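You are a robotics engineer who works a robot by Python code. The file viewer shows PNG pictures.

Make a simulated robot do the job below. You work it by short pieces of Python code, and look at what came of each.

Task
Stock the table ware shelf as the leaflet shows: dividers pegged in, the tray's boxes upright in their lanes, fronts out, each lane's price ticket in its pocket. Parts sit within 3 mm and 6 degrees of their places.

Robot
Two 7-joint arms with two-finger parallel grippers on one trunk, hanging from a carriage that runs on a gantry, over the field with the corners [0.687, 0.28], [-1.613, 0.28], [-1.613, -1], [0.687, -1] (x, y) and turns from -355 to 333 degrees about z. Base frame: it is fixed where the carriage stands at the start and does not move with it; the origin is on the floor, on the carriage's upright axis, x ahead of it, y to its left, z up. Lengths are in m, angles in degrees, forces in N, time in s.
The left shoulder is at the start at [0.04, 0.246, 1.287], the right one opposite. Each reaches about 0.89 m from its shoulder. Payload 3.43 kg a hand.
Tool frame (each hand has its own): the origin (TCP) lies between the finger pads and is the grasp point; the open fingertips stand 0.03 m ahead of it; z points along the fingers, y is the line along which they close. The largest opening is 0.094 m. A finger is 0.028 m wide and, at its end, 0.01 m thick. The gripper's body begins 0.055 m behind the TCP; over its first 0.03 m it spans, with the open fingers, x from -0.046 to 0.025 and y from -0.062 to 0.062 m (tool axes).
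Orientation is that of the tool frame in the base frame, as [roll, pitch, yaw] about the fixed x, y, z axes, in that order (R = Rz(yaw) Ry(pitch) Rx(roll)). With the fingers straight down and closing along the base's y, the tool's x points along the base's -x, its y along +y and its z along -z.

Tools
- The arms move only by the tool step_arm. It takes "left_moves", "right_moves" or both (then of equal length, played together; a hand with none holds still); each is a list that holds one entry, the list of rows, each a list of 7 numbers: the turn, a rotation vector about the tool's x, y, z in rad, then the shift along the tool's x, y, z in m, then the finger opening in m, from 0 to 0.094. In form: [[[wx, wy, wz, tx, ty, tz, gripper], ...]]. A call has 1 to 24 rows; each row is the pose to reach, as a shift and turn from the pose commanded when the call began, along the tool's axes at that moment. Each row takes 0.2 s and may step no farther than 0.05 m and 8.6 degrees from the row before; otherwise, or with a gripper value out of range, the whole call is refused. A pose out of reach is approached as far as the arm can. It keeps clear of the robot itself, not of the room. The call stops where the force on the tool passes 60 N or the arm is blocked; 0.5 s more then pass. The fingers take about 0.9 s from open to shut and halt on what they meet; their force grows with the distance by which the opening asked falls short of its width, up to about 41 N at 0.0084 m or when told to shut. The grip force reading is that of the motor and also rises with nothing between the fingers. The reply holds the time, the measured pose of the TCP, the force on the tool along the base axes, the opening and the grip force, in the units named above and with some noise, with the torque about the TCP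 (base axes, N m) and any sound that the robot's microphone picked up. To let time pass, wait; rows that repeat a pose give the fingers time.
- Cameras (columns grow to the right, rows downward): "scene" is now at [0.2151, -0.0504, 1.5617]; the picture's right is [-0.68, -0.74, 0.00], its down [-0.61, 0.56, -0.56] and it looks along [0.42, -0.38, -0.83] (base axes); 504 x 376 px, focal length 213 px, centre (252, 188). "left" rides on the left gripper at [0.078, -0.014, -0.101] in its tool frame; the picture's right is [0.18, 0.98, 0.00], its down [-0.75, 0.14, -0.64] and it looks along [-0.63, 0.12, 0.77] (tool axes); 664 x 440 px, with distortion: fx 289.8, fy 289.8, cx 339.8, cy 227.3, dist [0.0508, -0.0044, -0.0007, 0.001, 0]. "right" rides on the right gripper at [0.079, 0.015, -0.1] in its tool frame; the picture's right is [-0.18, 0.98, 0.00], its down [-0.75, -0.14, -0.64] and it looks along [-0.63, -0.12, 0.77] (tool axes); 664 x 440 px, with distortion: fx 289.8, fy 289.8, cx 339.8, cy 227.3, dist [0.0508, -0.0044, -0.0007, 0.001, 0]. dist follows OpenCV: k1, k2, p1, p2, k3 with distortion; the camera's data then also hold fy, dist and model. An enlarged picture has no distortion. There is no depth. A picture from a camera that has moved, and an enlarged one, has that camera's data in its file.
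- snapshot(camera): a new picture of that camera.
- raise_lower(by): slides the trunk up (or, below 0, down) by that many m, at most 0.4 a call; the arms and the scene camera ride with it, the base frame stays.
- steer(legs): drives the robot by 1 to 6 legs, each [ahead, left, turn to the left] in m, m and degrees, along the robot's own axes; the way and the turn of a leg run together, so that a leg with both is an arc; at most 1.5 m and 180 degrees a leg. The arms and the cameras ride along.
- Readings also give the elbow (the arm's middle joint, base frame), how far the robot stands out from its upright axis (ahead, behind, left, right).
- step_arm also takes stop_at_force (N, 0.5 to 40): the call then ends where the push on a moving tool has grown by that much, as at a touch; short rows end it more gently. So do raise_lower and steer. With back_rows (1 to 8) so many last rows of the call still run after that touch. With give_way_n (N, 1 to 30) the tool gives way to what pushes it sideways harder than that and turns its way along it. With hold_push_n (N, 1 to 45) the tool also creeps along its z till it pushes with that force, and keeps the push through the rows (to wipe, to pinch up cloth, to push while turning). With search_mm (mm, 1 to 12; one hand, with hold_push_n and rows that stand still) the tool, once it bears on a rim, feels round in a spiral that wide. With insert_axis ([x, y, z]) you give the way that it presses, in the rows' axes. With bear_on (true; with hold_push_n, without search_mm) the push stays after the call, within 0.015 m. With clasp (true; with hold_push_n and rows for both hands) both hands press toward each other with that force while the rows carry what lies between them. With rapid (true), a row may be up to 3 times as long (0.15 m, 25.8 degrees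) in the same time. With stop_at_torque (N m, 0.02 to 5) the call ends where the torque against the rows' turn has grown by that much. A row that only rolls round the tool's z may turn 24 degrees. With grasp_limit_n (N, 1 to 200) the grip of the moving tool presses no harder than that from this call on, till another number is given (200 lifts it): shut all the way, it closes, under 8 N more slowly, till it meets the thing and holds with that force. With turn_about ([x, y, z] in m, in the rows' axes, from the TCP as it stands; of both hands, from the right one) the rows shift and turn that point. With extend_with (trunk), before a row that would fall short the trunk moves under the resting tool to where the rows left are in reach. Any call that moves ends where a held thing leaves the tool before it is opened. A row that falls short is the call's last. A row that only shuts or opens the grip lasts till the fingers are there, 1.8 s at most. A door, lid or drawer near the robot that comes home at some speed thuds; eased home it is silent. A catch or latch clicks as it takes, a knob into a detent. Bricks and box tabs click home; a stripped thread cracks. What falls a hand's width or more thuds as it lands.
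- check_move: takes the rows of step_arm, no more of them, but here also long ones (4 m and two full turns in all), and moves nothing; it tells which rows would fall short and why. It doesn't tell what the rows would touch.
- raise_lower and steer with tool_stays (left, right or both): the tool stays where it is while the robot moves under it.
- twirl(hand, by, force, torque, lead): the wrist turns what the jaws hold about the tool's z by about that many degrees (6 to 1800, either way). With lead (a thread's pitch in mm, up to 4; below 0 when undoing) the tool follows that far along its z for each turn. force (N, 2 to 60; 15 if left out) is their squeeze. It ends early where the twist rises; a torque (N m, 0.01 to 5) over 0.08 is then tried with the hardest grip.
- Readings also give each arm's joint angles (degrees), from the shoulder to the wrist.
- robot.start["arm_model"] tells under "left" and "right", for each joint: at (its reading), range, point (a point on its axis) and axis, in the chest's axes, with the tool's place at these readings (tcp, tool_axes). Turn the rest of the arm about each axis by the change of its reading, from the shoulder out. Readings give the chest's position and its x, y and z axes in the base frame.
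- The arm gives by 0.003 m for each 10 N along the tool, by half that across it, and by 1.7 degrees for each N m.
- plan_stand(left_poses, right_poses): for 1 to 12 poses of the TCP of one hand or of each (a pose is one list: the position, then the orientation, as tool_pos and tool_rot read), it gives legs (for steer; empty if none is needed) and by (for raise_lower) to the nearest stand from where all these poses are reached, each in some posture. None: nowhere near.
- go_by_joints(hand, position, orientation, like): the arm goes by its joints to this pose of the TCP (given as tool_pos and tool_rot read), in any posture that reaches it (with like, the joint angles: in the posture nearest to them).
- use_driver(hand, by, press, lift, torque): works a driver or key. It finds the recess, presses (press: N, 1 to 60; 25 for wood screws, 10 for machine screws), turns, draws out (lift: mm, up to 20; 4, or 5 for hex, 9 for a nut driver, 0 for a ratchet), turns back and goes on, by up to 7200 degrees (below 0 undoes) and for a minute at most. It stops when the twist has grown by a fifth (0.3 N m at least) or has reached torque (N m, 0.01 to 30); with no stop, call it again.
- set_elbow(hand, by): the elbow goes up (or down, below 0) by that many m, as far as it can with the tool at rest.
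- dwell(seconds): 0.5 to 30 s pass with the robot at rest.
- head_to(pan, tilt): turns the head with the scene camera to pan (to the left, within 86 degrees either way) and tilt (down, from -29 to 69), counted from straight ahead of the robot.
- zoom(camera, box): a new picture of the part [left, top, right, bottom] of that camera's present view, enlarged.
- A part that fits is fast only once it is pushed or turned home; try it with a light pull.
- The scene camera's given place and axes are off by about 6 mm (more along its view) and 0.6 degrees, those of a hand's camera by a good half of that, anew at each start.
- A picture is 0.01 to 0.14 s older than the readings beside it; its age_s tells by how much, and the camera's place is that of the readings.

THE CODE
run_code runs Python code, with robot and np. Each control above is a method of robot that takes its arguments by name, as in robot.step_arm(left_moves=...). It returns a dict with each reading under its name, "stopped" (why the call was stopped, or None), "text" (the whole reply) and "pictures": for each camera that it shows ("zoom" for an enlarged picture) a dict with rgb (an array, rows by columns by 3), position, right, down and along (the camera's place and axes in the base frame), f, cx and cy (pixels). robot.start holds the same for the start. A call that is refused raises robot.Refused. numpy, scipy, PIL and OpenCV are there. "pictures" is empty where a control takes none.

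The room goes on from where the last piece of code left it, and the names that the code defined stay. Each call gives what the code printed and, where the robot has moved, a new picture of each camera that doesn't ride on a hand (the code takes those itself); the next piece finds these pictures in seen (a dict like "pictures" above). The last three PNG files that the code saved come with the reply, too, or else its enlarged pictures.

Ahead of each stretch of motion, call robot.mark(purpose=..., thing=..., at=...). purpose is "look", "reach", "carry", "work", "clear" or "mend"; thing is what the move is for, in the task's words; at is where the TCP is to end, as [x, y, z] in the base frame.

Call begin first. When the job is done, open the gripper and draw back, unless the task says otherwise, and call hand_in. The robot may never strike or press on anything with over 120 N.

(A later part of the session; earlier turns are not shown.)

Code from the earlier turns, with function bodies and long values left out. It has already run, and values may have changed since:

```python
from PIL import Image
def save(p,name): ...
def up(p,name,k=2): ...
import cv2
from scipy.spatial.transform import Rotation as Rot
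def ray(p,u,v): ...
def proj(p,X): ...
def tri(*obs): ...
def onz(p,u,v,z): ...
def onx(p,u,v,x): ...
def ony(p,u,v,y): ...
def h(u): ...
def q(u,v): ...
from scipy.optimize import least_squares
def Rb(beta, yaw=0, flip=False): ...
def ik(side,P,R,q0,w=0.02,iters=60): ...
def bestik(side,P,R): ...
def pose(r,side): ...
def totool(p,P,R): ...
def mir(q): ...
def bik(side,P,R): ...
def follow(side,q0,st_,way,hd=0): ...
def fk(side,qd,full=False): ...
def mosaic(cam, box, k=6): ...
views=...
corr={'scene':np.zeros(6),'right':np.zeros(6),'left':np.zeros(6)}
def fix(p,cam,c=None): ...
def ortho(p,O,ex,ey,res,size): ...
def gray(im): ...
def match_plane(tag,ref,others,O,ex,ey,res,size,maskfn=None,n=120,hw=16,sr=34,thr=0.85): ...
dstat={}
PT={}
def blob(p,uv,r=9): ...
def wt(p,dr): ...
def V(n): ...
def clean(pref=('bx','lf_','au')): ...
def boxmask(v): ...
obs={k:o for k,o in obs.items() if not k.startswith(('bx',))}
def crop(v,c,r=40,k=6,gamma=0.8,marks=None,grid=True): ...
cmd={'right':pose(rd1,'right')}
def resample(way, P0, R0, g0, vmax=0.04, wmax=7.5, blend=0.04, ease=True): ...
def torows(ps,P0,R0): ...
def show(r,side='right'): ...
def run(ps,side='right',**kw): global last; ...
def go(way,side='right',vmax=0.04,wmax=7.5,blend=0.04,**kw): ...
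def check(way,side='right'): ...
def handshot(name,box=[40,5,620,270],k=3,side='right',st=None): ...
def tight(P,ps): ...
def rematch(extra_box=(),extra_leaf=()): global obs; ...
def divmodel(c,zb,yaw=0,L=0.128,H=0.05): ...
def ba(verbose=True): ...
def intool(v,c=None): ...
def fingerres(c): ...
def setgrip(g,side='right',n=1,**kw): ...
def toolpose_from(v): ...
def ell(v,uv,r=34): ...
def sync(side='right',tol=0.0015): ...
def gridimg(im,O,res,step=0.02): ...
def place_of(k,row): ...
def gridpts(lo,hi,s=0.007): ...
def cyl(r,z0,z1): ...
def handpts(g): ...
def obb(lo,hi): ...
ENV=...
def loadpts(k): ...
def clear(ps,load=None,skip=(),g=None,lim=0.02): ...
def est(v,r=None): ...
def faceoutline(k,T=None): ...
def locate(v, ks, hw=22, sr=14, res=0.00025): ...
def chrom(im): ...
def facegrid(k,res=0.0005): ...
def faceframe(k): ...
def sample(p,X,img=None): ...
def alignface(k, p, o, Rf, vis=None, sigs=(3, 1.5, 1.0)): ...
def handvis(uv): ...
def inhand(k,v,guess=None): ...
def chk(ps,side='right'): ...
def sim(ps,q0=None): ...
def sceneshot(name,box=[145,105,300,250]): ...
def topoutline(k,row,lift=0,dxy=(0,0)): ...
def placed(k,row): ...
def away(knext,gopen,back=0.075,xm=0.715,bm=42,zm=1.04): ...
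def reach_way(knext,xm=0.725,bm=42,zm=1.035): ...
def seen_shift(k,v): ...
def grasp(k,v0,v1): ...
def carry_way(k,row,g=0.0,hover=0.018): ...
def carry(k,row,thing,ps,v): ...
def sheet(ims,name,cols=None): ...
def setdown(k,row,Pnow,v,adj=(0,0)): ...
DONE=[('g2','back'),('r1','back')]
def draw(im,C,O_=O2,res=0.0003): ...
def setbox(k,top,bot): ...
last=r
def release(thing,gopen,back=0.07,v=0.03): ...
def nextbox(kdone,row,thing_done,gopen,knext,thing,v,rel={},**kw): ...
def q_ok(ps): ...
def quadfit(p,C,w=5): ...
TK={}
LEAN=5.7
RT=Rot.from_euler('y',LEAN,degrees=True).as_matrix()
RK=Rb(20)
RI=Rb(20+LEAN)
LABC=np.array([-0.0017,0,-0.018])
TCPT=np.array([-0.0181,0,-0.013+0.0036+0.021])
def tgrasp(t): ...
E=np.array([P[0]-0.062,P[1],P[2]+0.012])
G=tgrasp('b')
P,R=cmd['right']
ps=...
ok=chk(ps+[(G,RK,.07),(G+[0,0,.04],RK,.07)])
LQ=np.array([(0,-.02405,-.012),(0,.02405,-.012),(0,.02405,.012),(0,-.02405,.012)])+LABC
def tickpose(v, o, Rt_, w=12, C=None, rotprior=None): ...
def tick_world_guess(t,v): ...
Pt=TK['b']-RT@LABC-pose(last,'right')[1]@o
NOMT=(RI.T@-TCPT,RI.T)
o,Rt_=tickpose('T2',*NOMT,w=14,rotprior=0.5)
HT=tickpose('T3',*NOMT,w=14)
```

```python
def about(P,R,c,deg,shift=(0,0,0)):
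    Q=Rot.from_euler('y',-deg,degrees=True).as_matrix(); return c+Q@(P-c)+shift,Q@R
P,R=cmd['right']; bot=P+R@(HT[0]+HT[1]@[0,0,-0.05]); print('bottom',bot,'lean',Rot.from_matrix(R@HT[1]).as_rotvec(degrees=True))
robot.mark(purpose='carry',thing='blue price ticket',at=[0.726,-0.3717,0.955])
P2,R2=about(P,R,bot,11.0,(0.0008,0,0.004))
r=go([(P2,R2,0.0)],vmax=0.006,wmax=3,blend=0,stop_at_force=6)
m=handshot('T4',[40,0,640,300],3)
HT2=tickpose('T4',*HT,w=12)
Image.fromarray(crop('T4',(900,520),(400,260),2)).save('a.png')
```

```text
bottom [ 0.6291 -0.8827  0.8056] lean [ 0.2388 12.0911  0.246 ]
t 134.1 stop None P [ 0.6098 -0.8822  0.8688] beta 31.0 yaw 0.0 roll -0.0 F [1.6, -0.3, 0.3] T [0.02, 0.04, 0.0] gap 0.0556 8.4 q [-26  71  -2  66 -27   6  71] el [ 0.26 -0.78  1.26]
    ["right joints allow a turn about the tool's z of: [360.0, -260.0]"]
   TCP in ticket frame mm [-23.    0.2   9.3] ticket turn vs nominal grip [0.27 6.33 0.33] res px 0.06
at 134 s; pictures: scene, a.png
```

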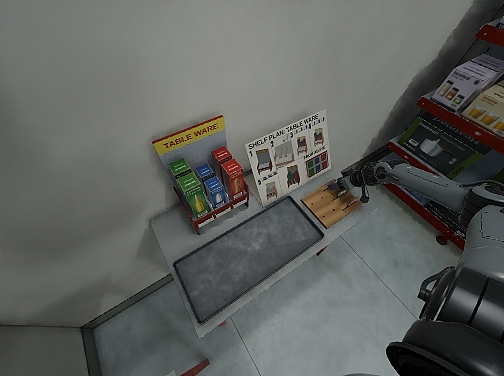

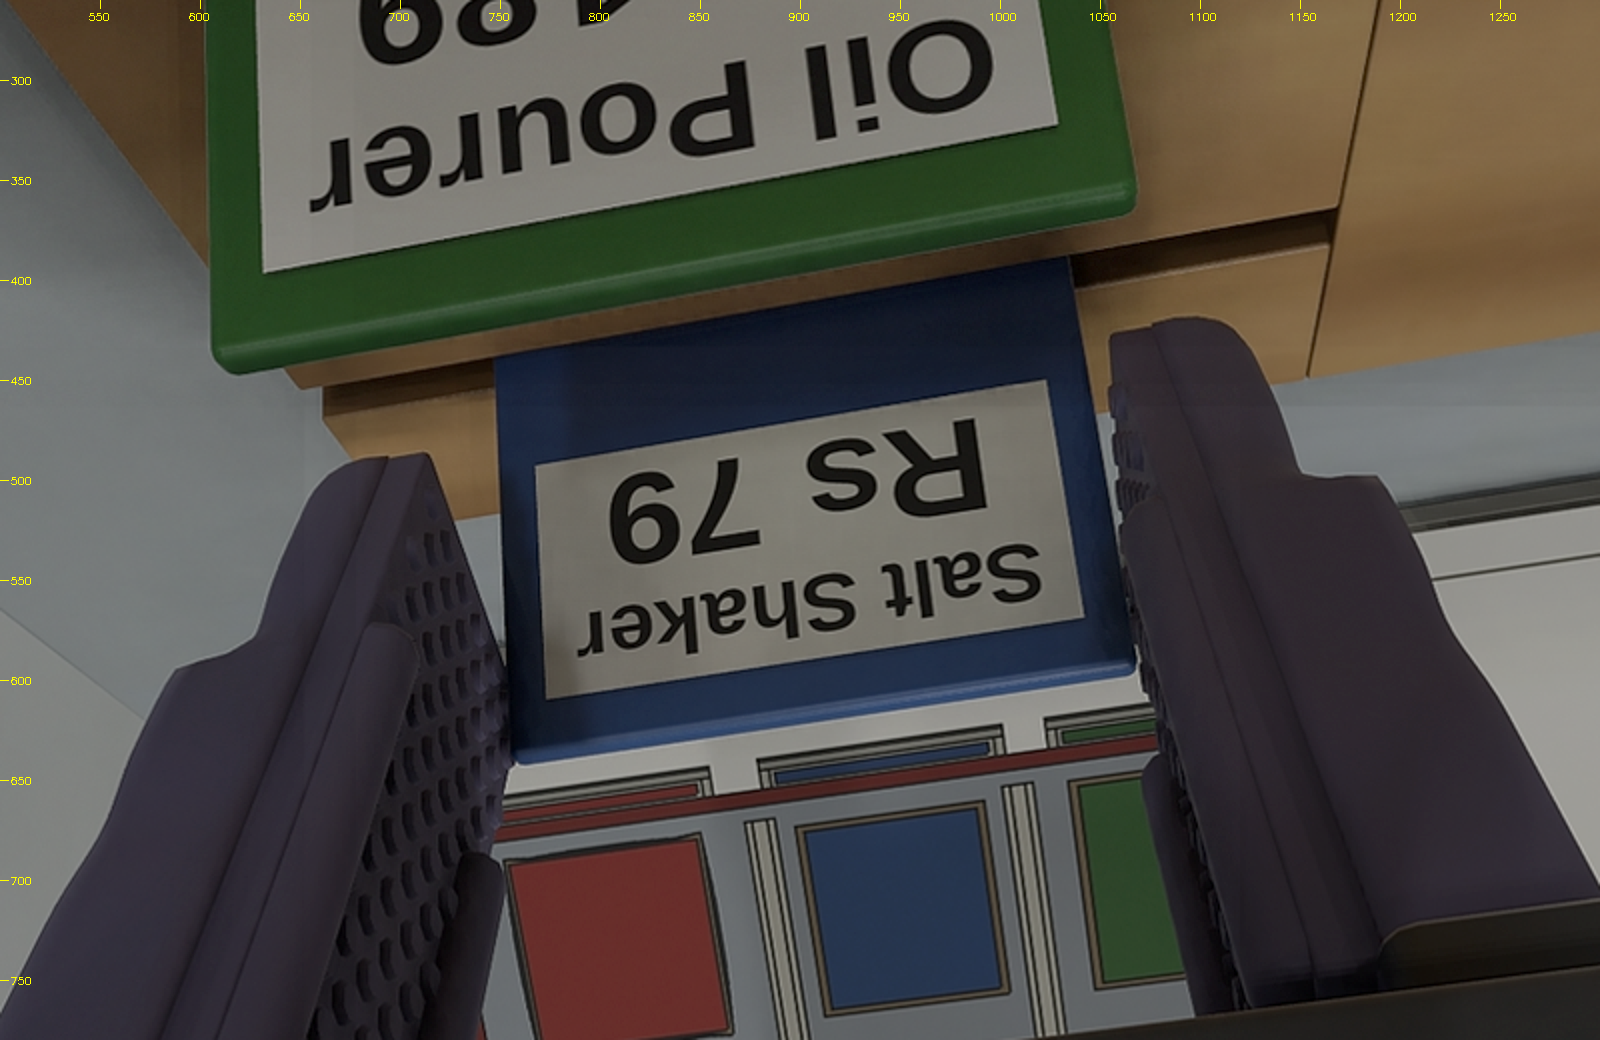

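```python
def tload(H): return gridpts((-.0015,-.028,-.05),(.0015,.028,0))@H[1].T+H[0]
def tcp_for(H,R,bottom): # TCP so that the middle of the ticket's bottom edge is at 'bottom'
    return np.array(bottom)-R@(H[0]+H[1]@np.array([0,0,-0.05]))
PKY={'g':-0.2966,'b':-0.3717,'r':-0.4488}
P,R=cmd['right']; R1=Rb(32.1)
Hv=tcp_for(HT2,R1,(0.7425,PKY['b'],0.913)); print(Hv)
way=[(P+[0,0,0.03],R,0.0),(P+[0.005,0.03,0.085],R1,0.0),(np.array([0.665,-0.50,0.985]),R1,0.0),(Hv+[-0.025,-0.01,0.006],R1,0.0),(Hv,R1,0.0)]
ps0=resample([way[0]],P,R,0.0,vmax=0.012,blend=0.0)
ps=ps0[:-1]+resample(way[1:],*ps0[-2][:2],0.0,vmax=0.036,blend=0.04)
print(len(ps)); print(np.array([p[0] for p in ps]).round(3))
chk(ps); clear(ps,tload(HT2),skip=('tb',),g=0.056)
S=sceneshot('ST5')
sheet([crop('ST5',(0.748,-0.3717,0.92),(130,70),5)],'a.png')
```

```text
[ 0.7194 -0.3719  0.9722]
20
[[ 0.608 -0.883  0.879]
 [ 0.608 -0.883  0.889]
 [ 0.609 -0.877  0.903]
 [ 0.611 -0.862  0.933]
 [ 0.615 -0.841  0.954]
 [ 0.62  -0.808  0.958]
 [ 0.625 -0.774  0.961]
 [ 0.63  -0.74   0.964]
 [ 0.635 -0.706  0.967]
 [ 0.64  -0.672  0.97 ]
 [ 0.645 -0.638  0.973]
 [ 0.65  -0.604  0.976]
 [ 0.655 -0.571  0.979]
 [ 0.66  -0.537  0.982]
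 [ 0.665 -0.503  0.984]
 [ 0.673 -0.469  0.983]
 [ 0.681 -0.436  0.981]
 [ 0.689 -0.402  0.979]
 [ 0.706 -0.378  0.975]
 [ 0.719 -0.372  0.972]]
    20 every row is in reach
   clear 20 {('load', 'table'): (0.0159, 0), ('load', 'rack'): (0.0034, 0), ('load', 'deck'): (0.0068, 19), ('load', 'lip'): (0.0068, 19), ('load', 'pockets'): (0.0079, 19), ('hand', 'div1'): (0.0119, 19), ('hand', 'div2'): (0.012, 19), ('hand', 'g1'): (0.016, 19), ('hand', 'r2'): (0.0177, 19), ('hand', 'b2'): (0.0153, 19), ('load', 'div1'): (0.0157, 19), ('load', 'div2'): (0.0154, 19), ('load', 'b2'): (0.0182, 19)}
   scene ST5 115 [-0.1  0.4  0.2 -0.5  0.6  0. ] res px 0.04
at 134 s; pictures: scene, a.png
```

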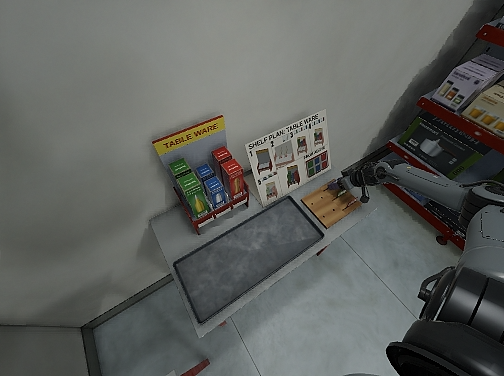

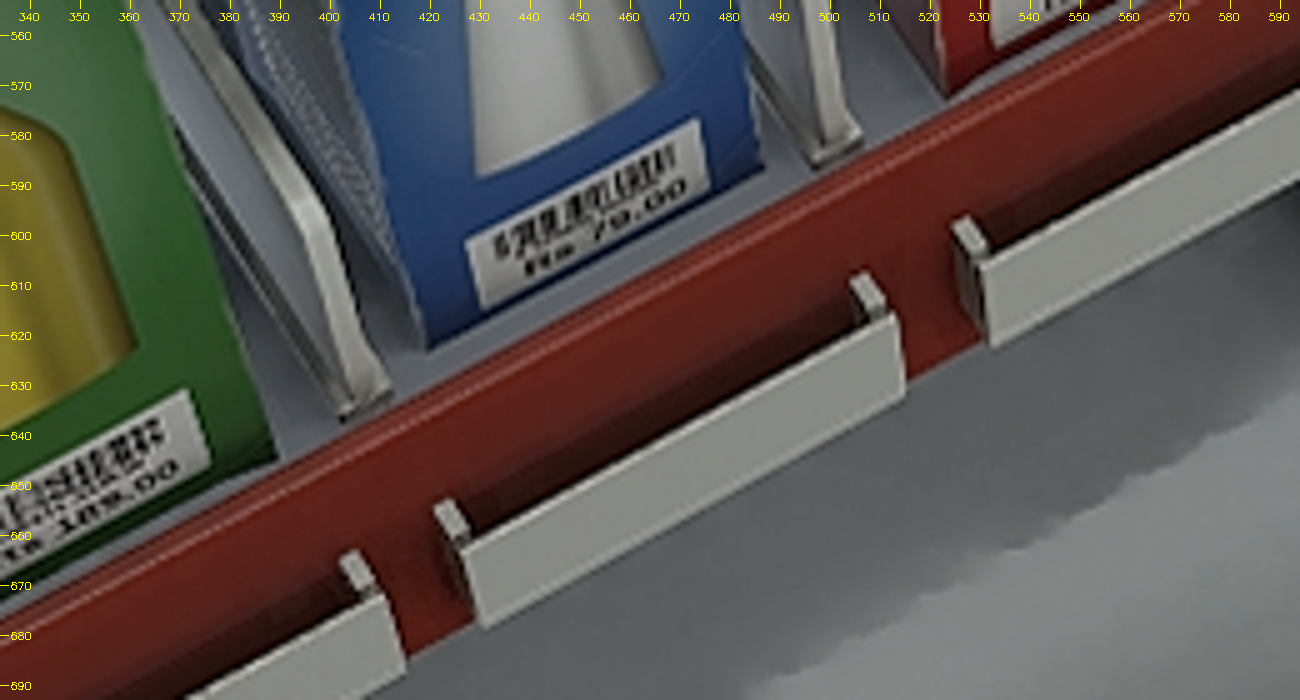

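```python
robot.mark(purpose='carry',thing='blue price ticket',at=[0.7254,-0.3719,0.952])
r=run(ps)
m=handshot('T5',[40,0,640,300],3)
HT5=tickpose('T5',*HT2,w=12)
save(m,'a.png')
```

```text
t 138.6 stop None P [ 0.7205 -0.3707  0.9713] beta 32.2 yaw -0.0 roll -0.2 F [-0.2, 0.2, 0.6] T [0.01, 0.0, 0.01] gap 0.0556 8.7 q [ 25  34 -30 100 -64 -67 107] el [ 0.4  -0.61  1.12]
    ["right joints allow a turn about the tool's z of: [220.0, -340.0]"]
   TCP in ticket frame mm [-23.1   0.2   9.4] ticket turn vs nominal grip [0.3  6.27 0.25] res px 0.1
at 139 s; pictures: scene, a.png
```

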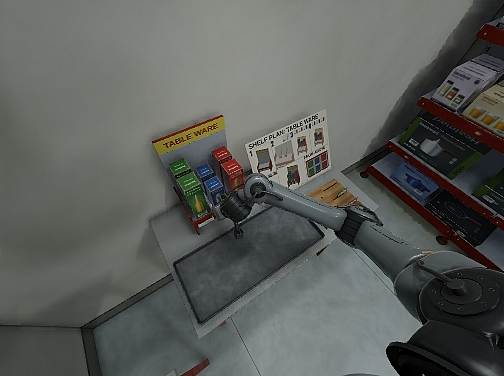

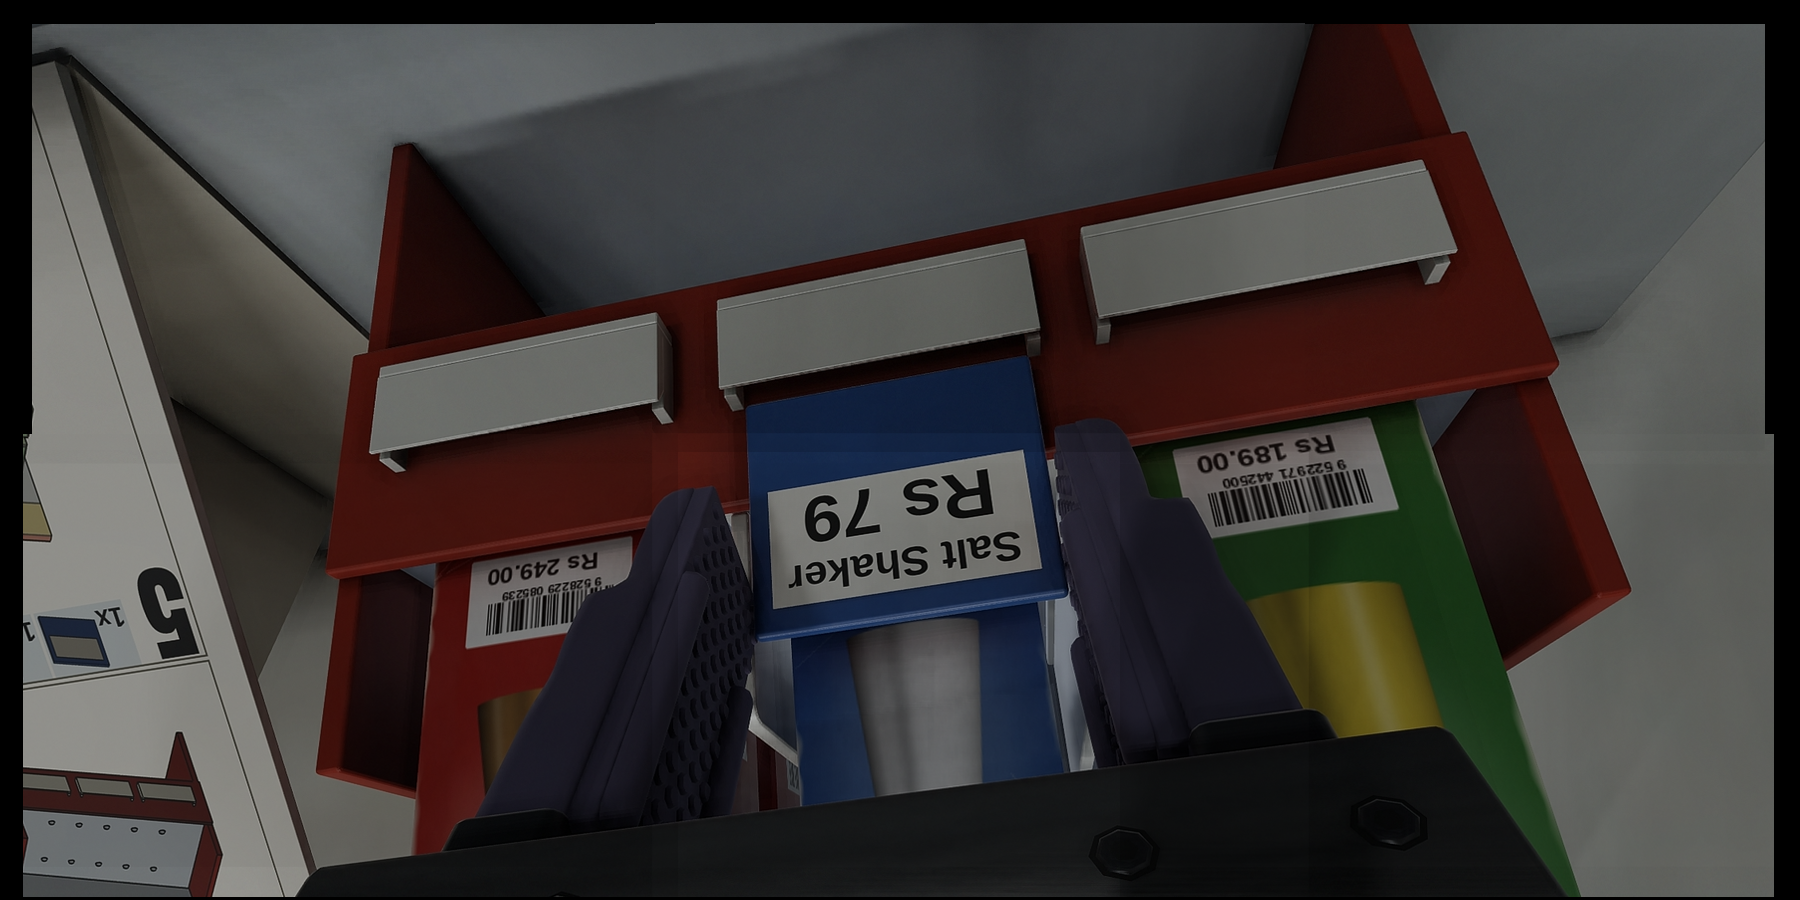

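```python
def pkmodel(yc):
    ms=[]
    for s in(-1,1):
        ms.append(np.array([[0.751,yc+s*0.0293,0.905],[0.751,yc+s*0.032,0.905],[0.746,yc+s*0.032,0.905],[0.746,yc+s*0.0293,0.905],[0.751,yc+s*0.0293,0.905]]))
    ms.append(np.array([[0.7428,yc-0.032,0.9048],[0.7428,yc+0.032,0.9048],[0.7428,yc+0.032,0.8834],[0.7428,yc-0.032,0.8834],[0.7428,yc-0.032,0.9048]]))
    return ms
def tickoutline(H,P,R):
    q=np.array([[-.0015,-.028,0],[-.0015,.028,0],[-.0015,.028,-.05],[-.0015,-.028,-.05],[-.0015,-.028,0]])
    return (q@H[1].T+H[0])@R.T+P
Pc,Rc=toolpose_from('T5'); print(Pc,Rot.from_matrix(Rc@Rb(32.1).T).as_rotvec(degrees=True))
mk=sum([pkmodel(y) for y in PKY.values()],[])+[tickoutline(HT5,Pc,Rc)]
a=crop('T5',(740,370),(70,90),6,gamma=0.55,marks=mk); b=crop('T5',(1050,310),(70,90),6,gamma=0.55,marks=mk)
sheet([a,b],'a.png')
a=crop('T5',(390,420),(50,70),6,gamma=0.55,marks=mk); b=crop('T5',(660,370),(50,70),6,gamma=0.55,marks=mk); c=crop('T5',(1440,220),(50,70),6,gamma=0.55,marks=mk)
sheet([a,b,c],'b.png')
```

```text
[ 0.7202 -0.372   0.9702] [-0.1295 -0.0184 -0.1646]
at 139 s; pictures: a.png, b.png
```

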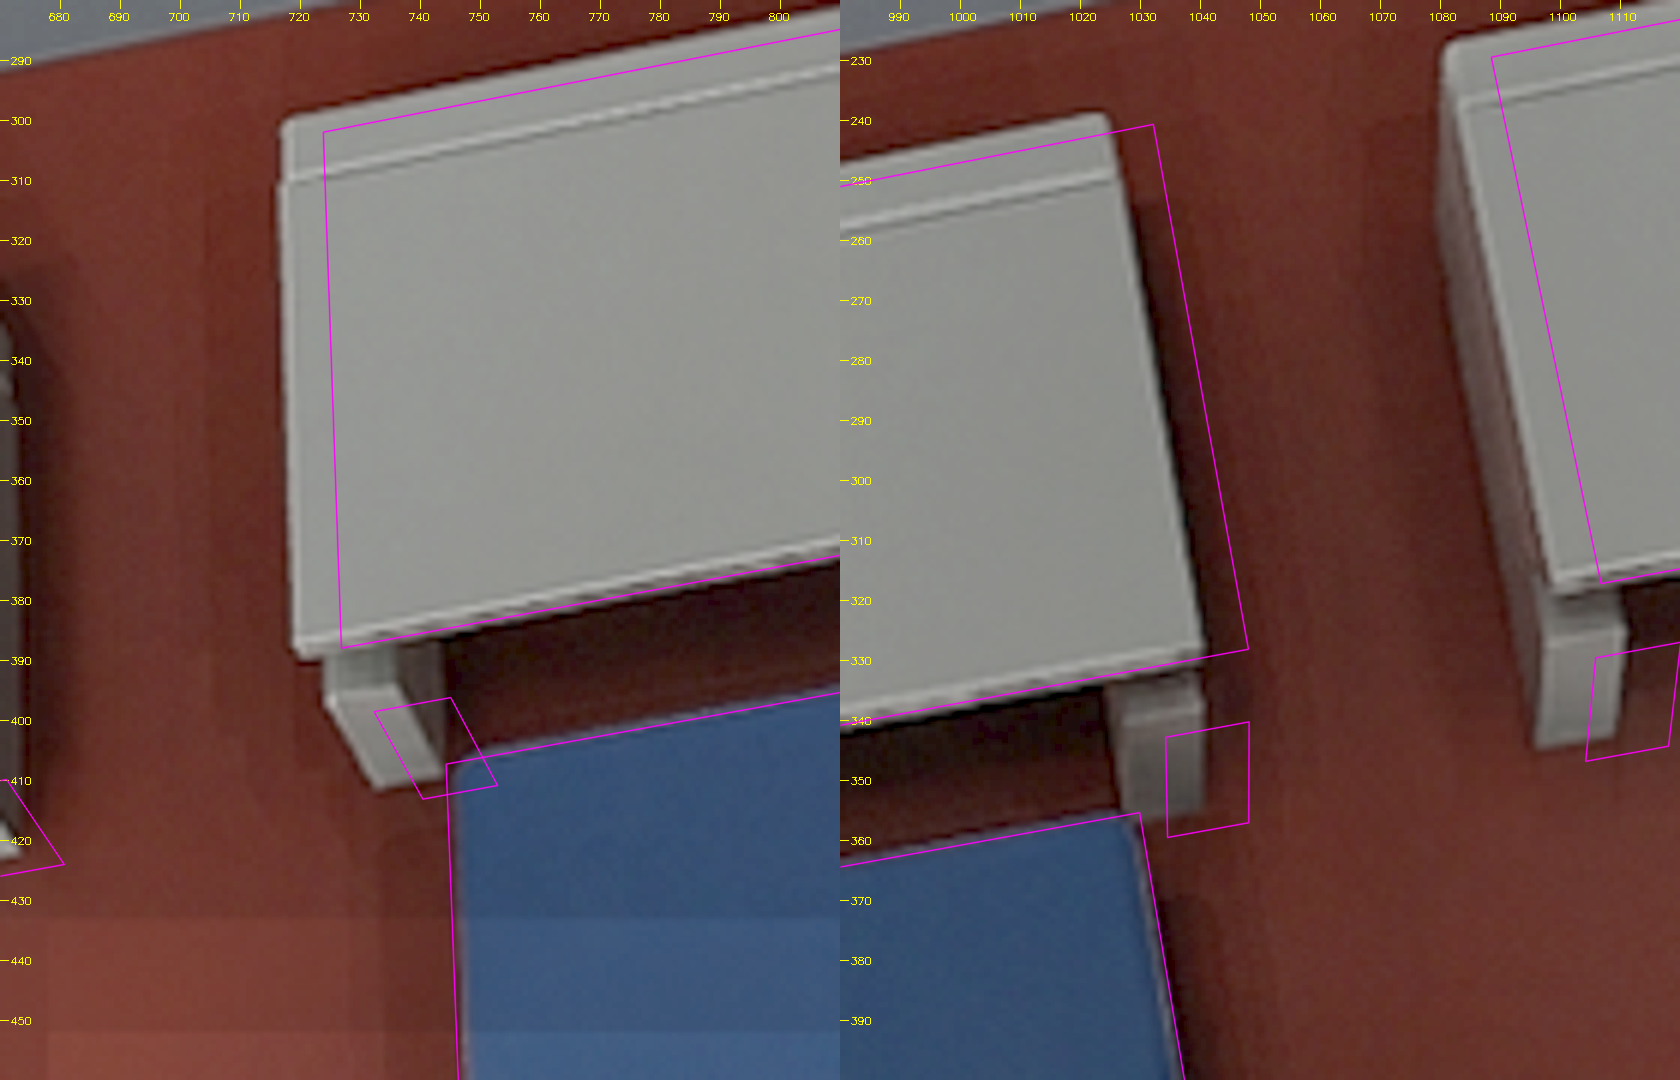

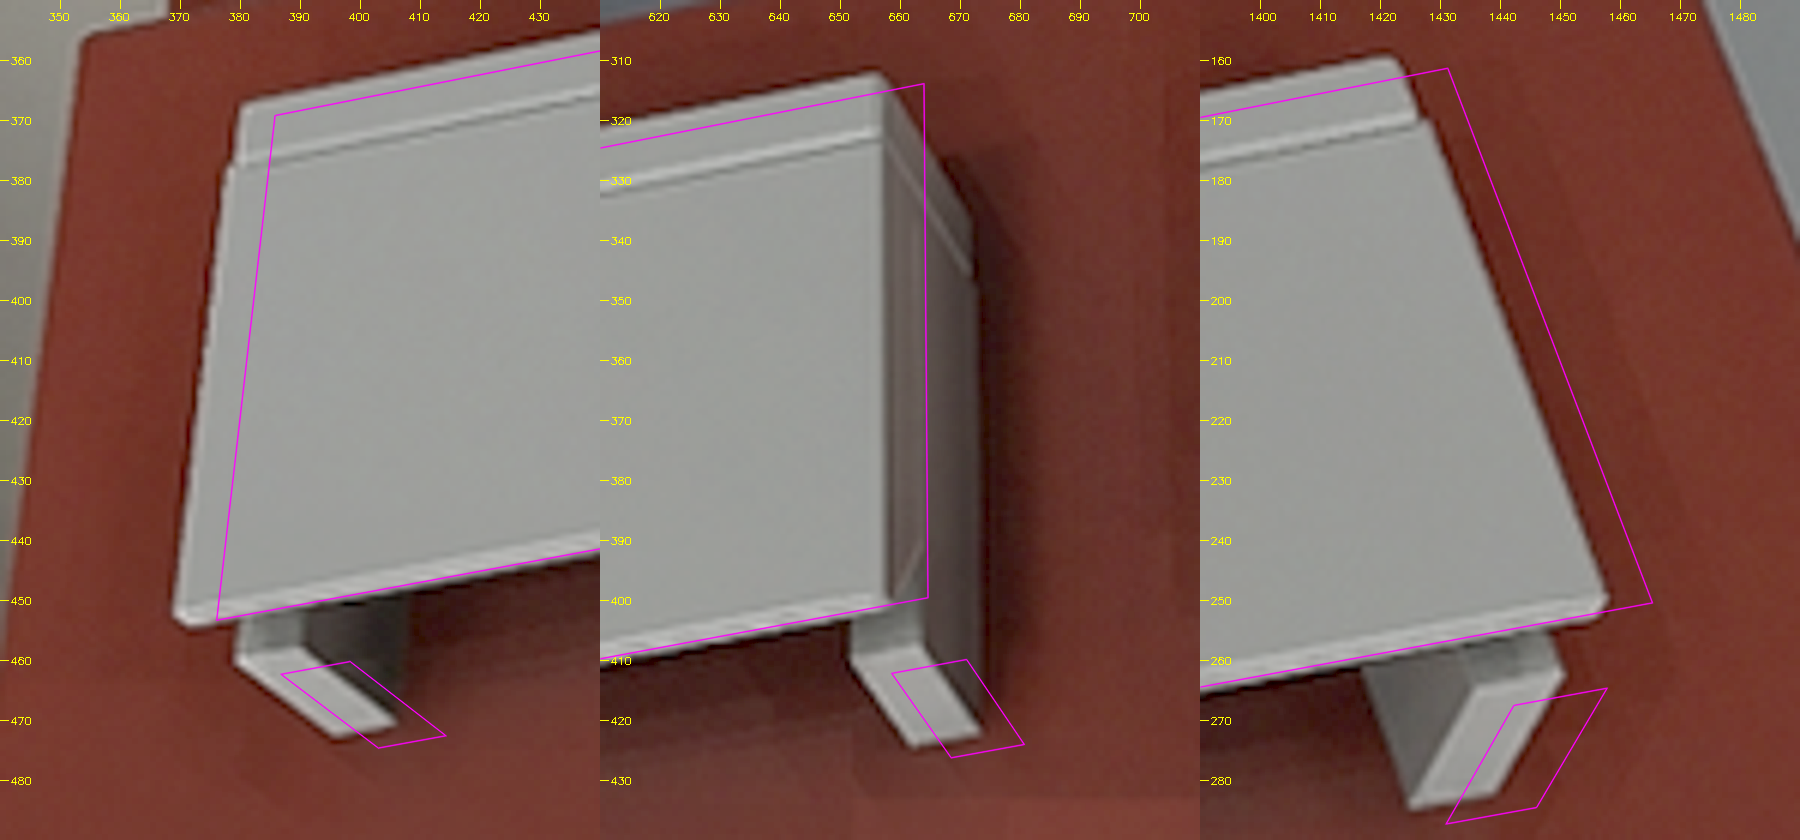

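```python
obs={'b':[(732.5,411.5),(744.3,409.5),(724,396.5),(736,394),(1040.5,354.7),(1026.8,357),(1041,337.7),(1027,340.3),(717,299.7),(1024.5,238.3),(719,386.7),(1040.7,327)],
'r':[(396,473.3),(407,471),(379,460.5),(390.5,458),(673.8,422.5),(662,424.8),(663.7,407.5),(651.5,410),(380.3,367.3),(657,311.7),(368.7,451.5),(657.5,398)],
'g':[(1095.7,345),(1109,342.7),(1097.3,327.5),(1111,325),(1439.5,282.3),(1424.5,285),(1451.3,262.3),(1436,265),(1080.7,227.3),(1422.7,159),(1098.3,316.5),(1458,249)]}
def pkpts(yc,sh=(0.032,0.0293,0.746,0.7428,0.8834,0.9046)):
    o,i,xf,xp,zb,zt=sh; L=[]
    for s in(-1,1): L+=[(0.751,yc+s*o,0.905),(0.751,yc+s*i,0.905),(xf,yc+s*o,0.905),(xf,yc+s*i,0.905)]
    return np.array(L+[(xp,yc-o,zb),(xp,yc+o,zb),(xp,yc-o,zt),(xp,yc+o,zt)])
sh0=np.array((0.032,0.0293,0.746,0.7428,0.8834,0.9046))
def f(x):
    p=fix(views['T5'][0],'right',corr['right']+x[:6]); ys={'b':PKY['b'],'r':PKY['r']+x[6],'g':PKY['g']+x[7]}
    return np.r_[np.concatenate([(proj(p,pkpts(ys[k],sh0+x[8:]))-obs[k]).ravel()/0.4 for k in obs]),x[:3]/0.002,x[3:6]/0.004,x[6:8]/0.0003,x[8:]/0.0003]
s=least_squares(f,np.zeros(14),x_scale=1e-3); print((s.x*1000).round(2),np.abs(f(s.x)[:72]*.4).max(),np.abs(f(s.x)[:72]*.4).mean())
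dstat['T5']=s.x[:6]; PKSH=sh0+s.x[8:]; PKY['r']+=s.x[6]; PKY['g']+=s.x[7]; print(PKY,PKSH)
Pc,Rc=toolpose_from('T5'); print('tool (visual)',Pc,Rot.from_matrix(Rc@Rb(32.1).T).as_rotvec(degrees=True),'cmd',cmd['right'][0])
print(tickoutline(HT5,Pc,Rc)[:4].round(4))
p=V('T5'); print(onx(p,746,406,0.7417) if True else '', onx(p,1028,355,0.7417))
```

```text
[ 2.18  0.97  0.53  3.98 -2.89 -1.51  0.06 -0.08  0.05  0.14 -0.09  0.19 -0.29  0.24] 0.8578100571762661 0.2412932650998643
{'g': np.float64(-0.29667751827789546), 'b': -0.3717, 'r': np.float64(-0.44873688583494875)} [0.0321 0.0294 0.7459 0.743  0.8831 0.9048]
tool (visual) [ 0.7211 -0.3704  0.9706] [-0.2245  0.2392 -0.2721] cmd [ 0.7194 -0.3719  0.9722]
[[ 0.7426 -0.3985  0.9612]
 [ 0.7426 -0.3425  0.9612]
 [ 0.7425 -0.3425  0.9112]
 [ 0.7425 -0.3985  0.9112]]
[ 0.7417 -0.3979  0.9116] [ 0.7417 -0.3429  0.9117]
at 139 s; pictures: none, as the robot has not moved
```

```python
P,R=cmd['right']; A=P+[0.0042,-0.0012,-0.001]
ps=[(P+[0.003,-0.001,0],R,0.0),(A,R,0.0)]+[(A+[0,0,-z],R,0.0) for z in (0.003,0.007,0.012,0.016,0.020)]
chk(ps)
r=run(ps,stop_at_force=3)
m=handshot('T6',[40,0,640,300],3)
HT6=tickpose('T6',*HT5,w=12)
save(m,'a.png')
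```

```text
7 every row is in reach
t 140.5 stop None P [ 0.7255 -0.3723  0.9499] beta 32.2 yaw -0.0 roll -0.2 F [-1.0, -0.2, -0.4] T [0.0, 0.02, -0.03] gap 0.0556 8.8 q [ 25  36 -34  98 -54 -64 101] el [ 0.4  -0.62  1.12]
    ["right joints allow a turn about the tool's z of: [210.0, -340.0]"]
   TCP in ticket frame mm [-23.1   0.2   9.4] ticket turn vs nominal grip [0.29 6.29 0.24] res px 0.07
at 140 s; pictures: scene, a.png
```

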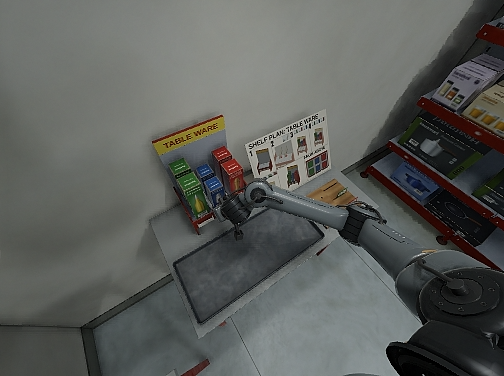

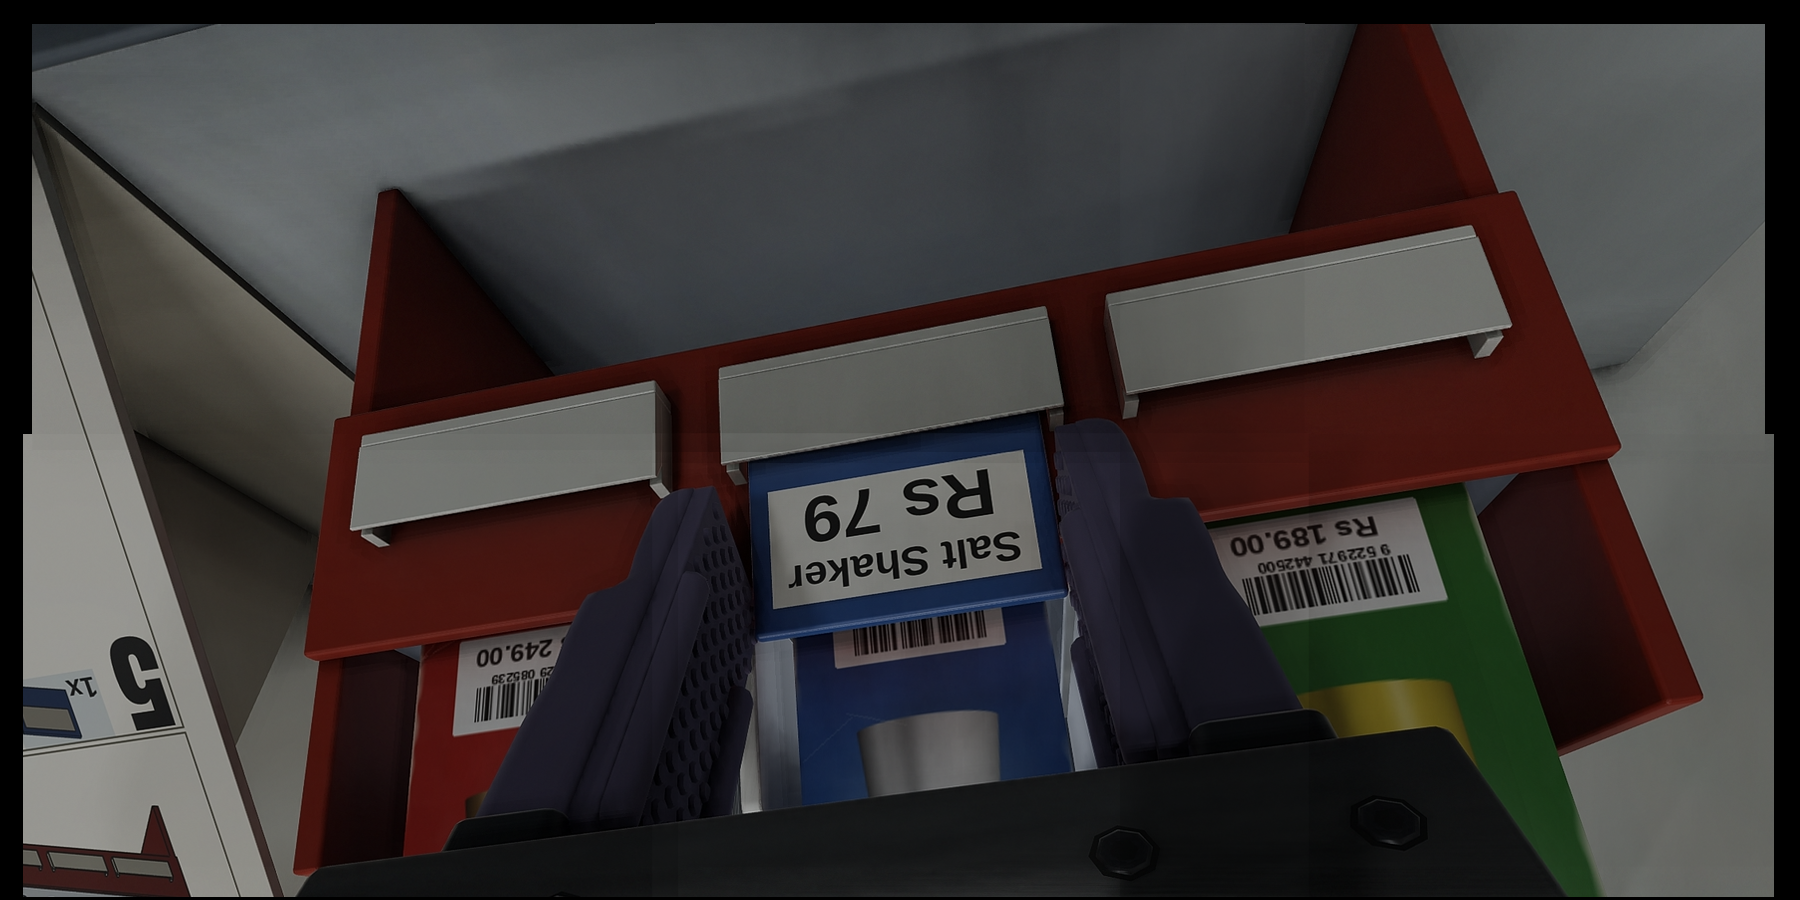

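```python
def pkedges(p,yc):
    # silhouette edges of one pocket, as (a,b,outward) in the base frame
    o,i,xf,xp,zb,zt=PKSH; cy=p['position'][1]; E=[]
    E.append(((xp,yc-o+.003,zb),(xp,yc+o-.003,zb),(0,0,-1)))
    for s in(-1,1):
        if s*(yc+s*o-cy)>0.004: E.append(((xp,yc+s*o,zb+.004),(xp,yc+s*o,zt-.002),(0,s,0)))
        E.append(((0.751,yc+s*(i+.0005),0.905),(0.751,yc+s*(o-.0005),0.905),(1,0,0)))
        if s*(yc+s*o-cy)>0.004: E.append(((xf+.001,yc+s*o,0.905),(0.750,yc+s*o,0.905),(0,s,0)))
    return E
def pkfit(v,bias=None,verbose=True):
    raw=views[v][0]; g=cv2.GaussianBlur(np.asarray(raw['rgb']).astype(np.float32)[...,1],(0,0),0.8); d=dstat.get(v,np.zeros(6)).copy() if bias is None else bias.copy()
    d[3:]=dstat['T5'][3:]
    for w in (12,5,2.5):
        p=fix(raw,'right',corr['right']+d); X=[];U=[];N=[]
        for yc in PKY.values():
            for a,b,out in pkedges(p,yc):
                a,b,out=map(np.array,(a,b,out)); n_=max(4,int(np.linalg.norm(b-a)/0.003))
                t=np.diff(proj(p,[a,b]),axis=0)[0]; t/=np.linalg.norm(t); n=np.array([t[1],-t[0]]); n*=np.sign(n@np.diff(proj(p,[a,a+out*.001]),axis=0)[0])
                for s in np.linspace(0,1,n_):
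                    x=a+(b-a)*s; c=proj(p,x)[0]; rr=np.arange(-w,w,.2); xy=c+rr[:,None]*n-.5
                    if not(40<c[0]<1760 and 35<c[1]<880): continue
                    vv=cv2.remap(g,xy[None,:,0].astype(np.float32),xy[None,:,1].astype(np.float32),cv2.INTER_LINEAR)[0]
                    dd=-np.gradient(cv2.GaussianBlur(vv[None],(0,0),2)[0]); j=np.argmax(dd)
                    if dd[j]>1.2 and 1<j<len(rr)-2: X.append(x);U.append(xy[j]+.5);N.append(n)
        X,U,N=map(np.array,(X,U,N))
        f=lambda e:np.r_[((proj(fix(raw,'right',corr['right']+e),X)-U)*N).sum(1)/0.4,e[:3]/0.003,(e[3:]-dstat['T5'][3:])/0.002]
        s=least_squares(f,d,loss='cauchy',x_scale=1e-3); d=s.x
    res=f(d)[:-6]*.4
    if verbose: print('   pkfit',v,len(X),(d*1000).round(2),'res',np.median(abs(res)).round(2),(abs(res)>1).sum())
    return d
d5=pkfit('T5'); print((dstat['T5']*1000).round(2))
dstat['T6']=pkfit('T6',bias=dstat['T5'])
Pc,Rc=toolpose_from('T6'); print('tool (visual)',Pc,Rot.from_matrix(Rc@Rb(32.1).T).as_rotvec(degrees=True),'cmd',cmd['right'][0])
print(tickoutline(HT6,Pc,Rc)[:4].round(4))
mk=[q[None] for y in PKY.values() for q in pkpts(y,PKSH)]
a=crop('T6',(740,450),(70,90),6,gamma=0.55,marks=mk); b=crop('T6',(1060,390),(70,90),6,gamma=0.55,marks=mk)
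sheet([a,b],'a.png')
```

```text
pkfit T5 116 [ 2.44  2.26  1.08 11.32 -3.89 -2.27] res 0.11 1
[ 2.18  0.97  0.53  3.98 -2.89 -1.51]
   pkfit T6 113 [ 1.15  2.76  1.02 15.07 -4.51 -1.9 ] res 0.11 4
tool (visual) [ 0.7256 -0.3719  0.9504] [-0.1278  0.822  -0.2307] cmd [ 0.7236 -0.3731  0.9512]
[[ 0.7471 -0.4     0.9407]
 [ 0.747  -0.344   0.9408]
 [ 0.7464 -0.3438  0.8908]
 [ 0.7464 -0.3998  0.8907]]
at 140 s; pictures: a.png
```

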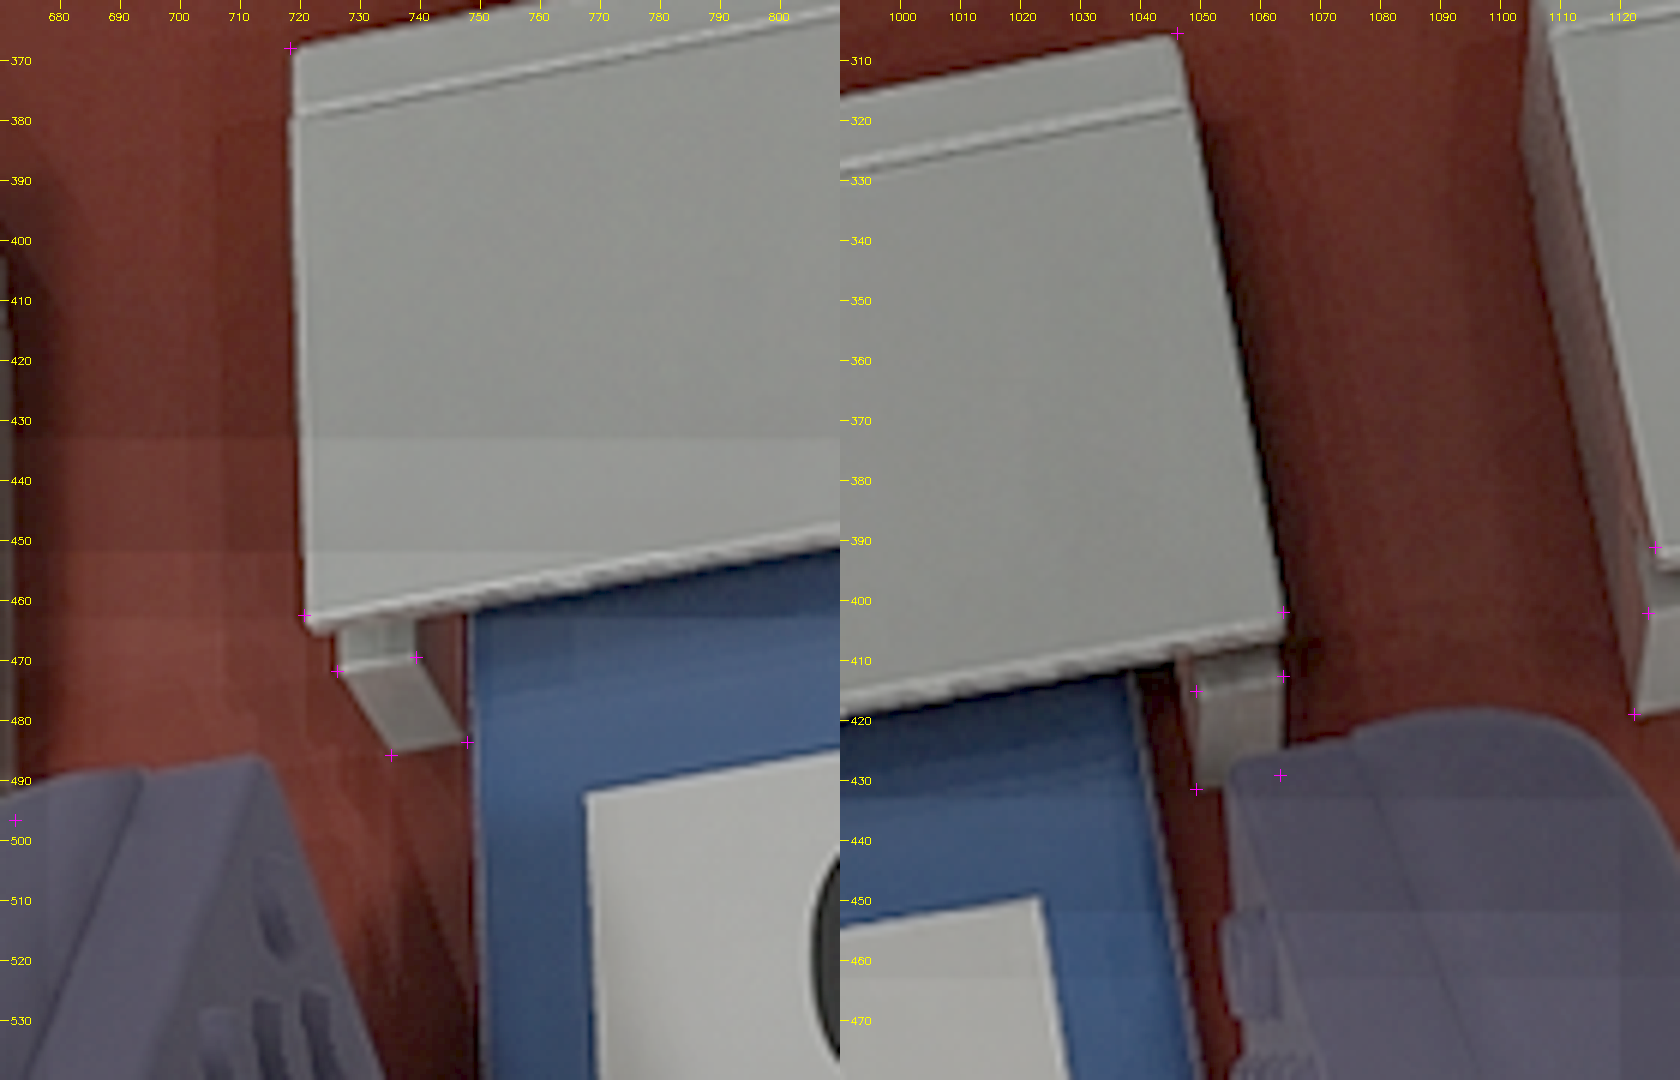

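```python
P,R=cmd['right']
r=run([(P+[0,0,-0.003],R,0.0)],stop_at_force=2.5)
P,R=cmd['right']; E=P+[-0.045,0,0.008]
robot.mark(purpose='clear',thing='blue price ticket',at=list(map(float,E)))
r=run([(P,R,0.067)]+resample([(E,R,0.067)],P,R,0.067,vmax=0.02,blend=0.015))
m=handshot('T7',[40,0,640,300],3)
save(m,'a.png')
```

```text
t 141.1 stop None P [ 0.7255 -0.3717  0.9467] beta 32.2 yaw -0.0 roll -0.2 F [0.4, 0.0, -0.4] T [0.0, 0.0, 0.0] gap 0.0556 8.0 q [ 25  36 -35  98 -53 -64 101] el [ 0.4  -0.62  1.12]
    ["right joints allow a turn about the tool's z of: [210.0, -340.0]"]
t 143.0 stop None P [ 0.68   -0.3723  0.9561] beta 32.2 yaw -0.0 roll -0.2 F [0.1, 0.4, 0.5] T [-0.03, -0.01, -0.01] gap 0.0674 0.0 q [ 20  37 -32 107 -62 -68 109] el [ 0.38 -0.63  1.11]
    ["right joints allow a turn about the tool's z of: [220.0, -340.0]"]
at 143 s; pictures: scene, a.png
```

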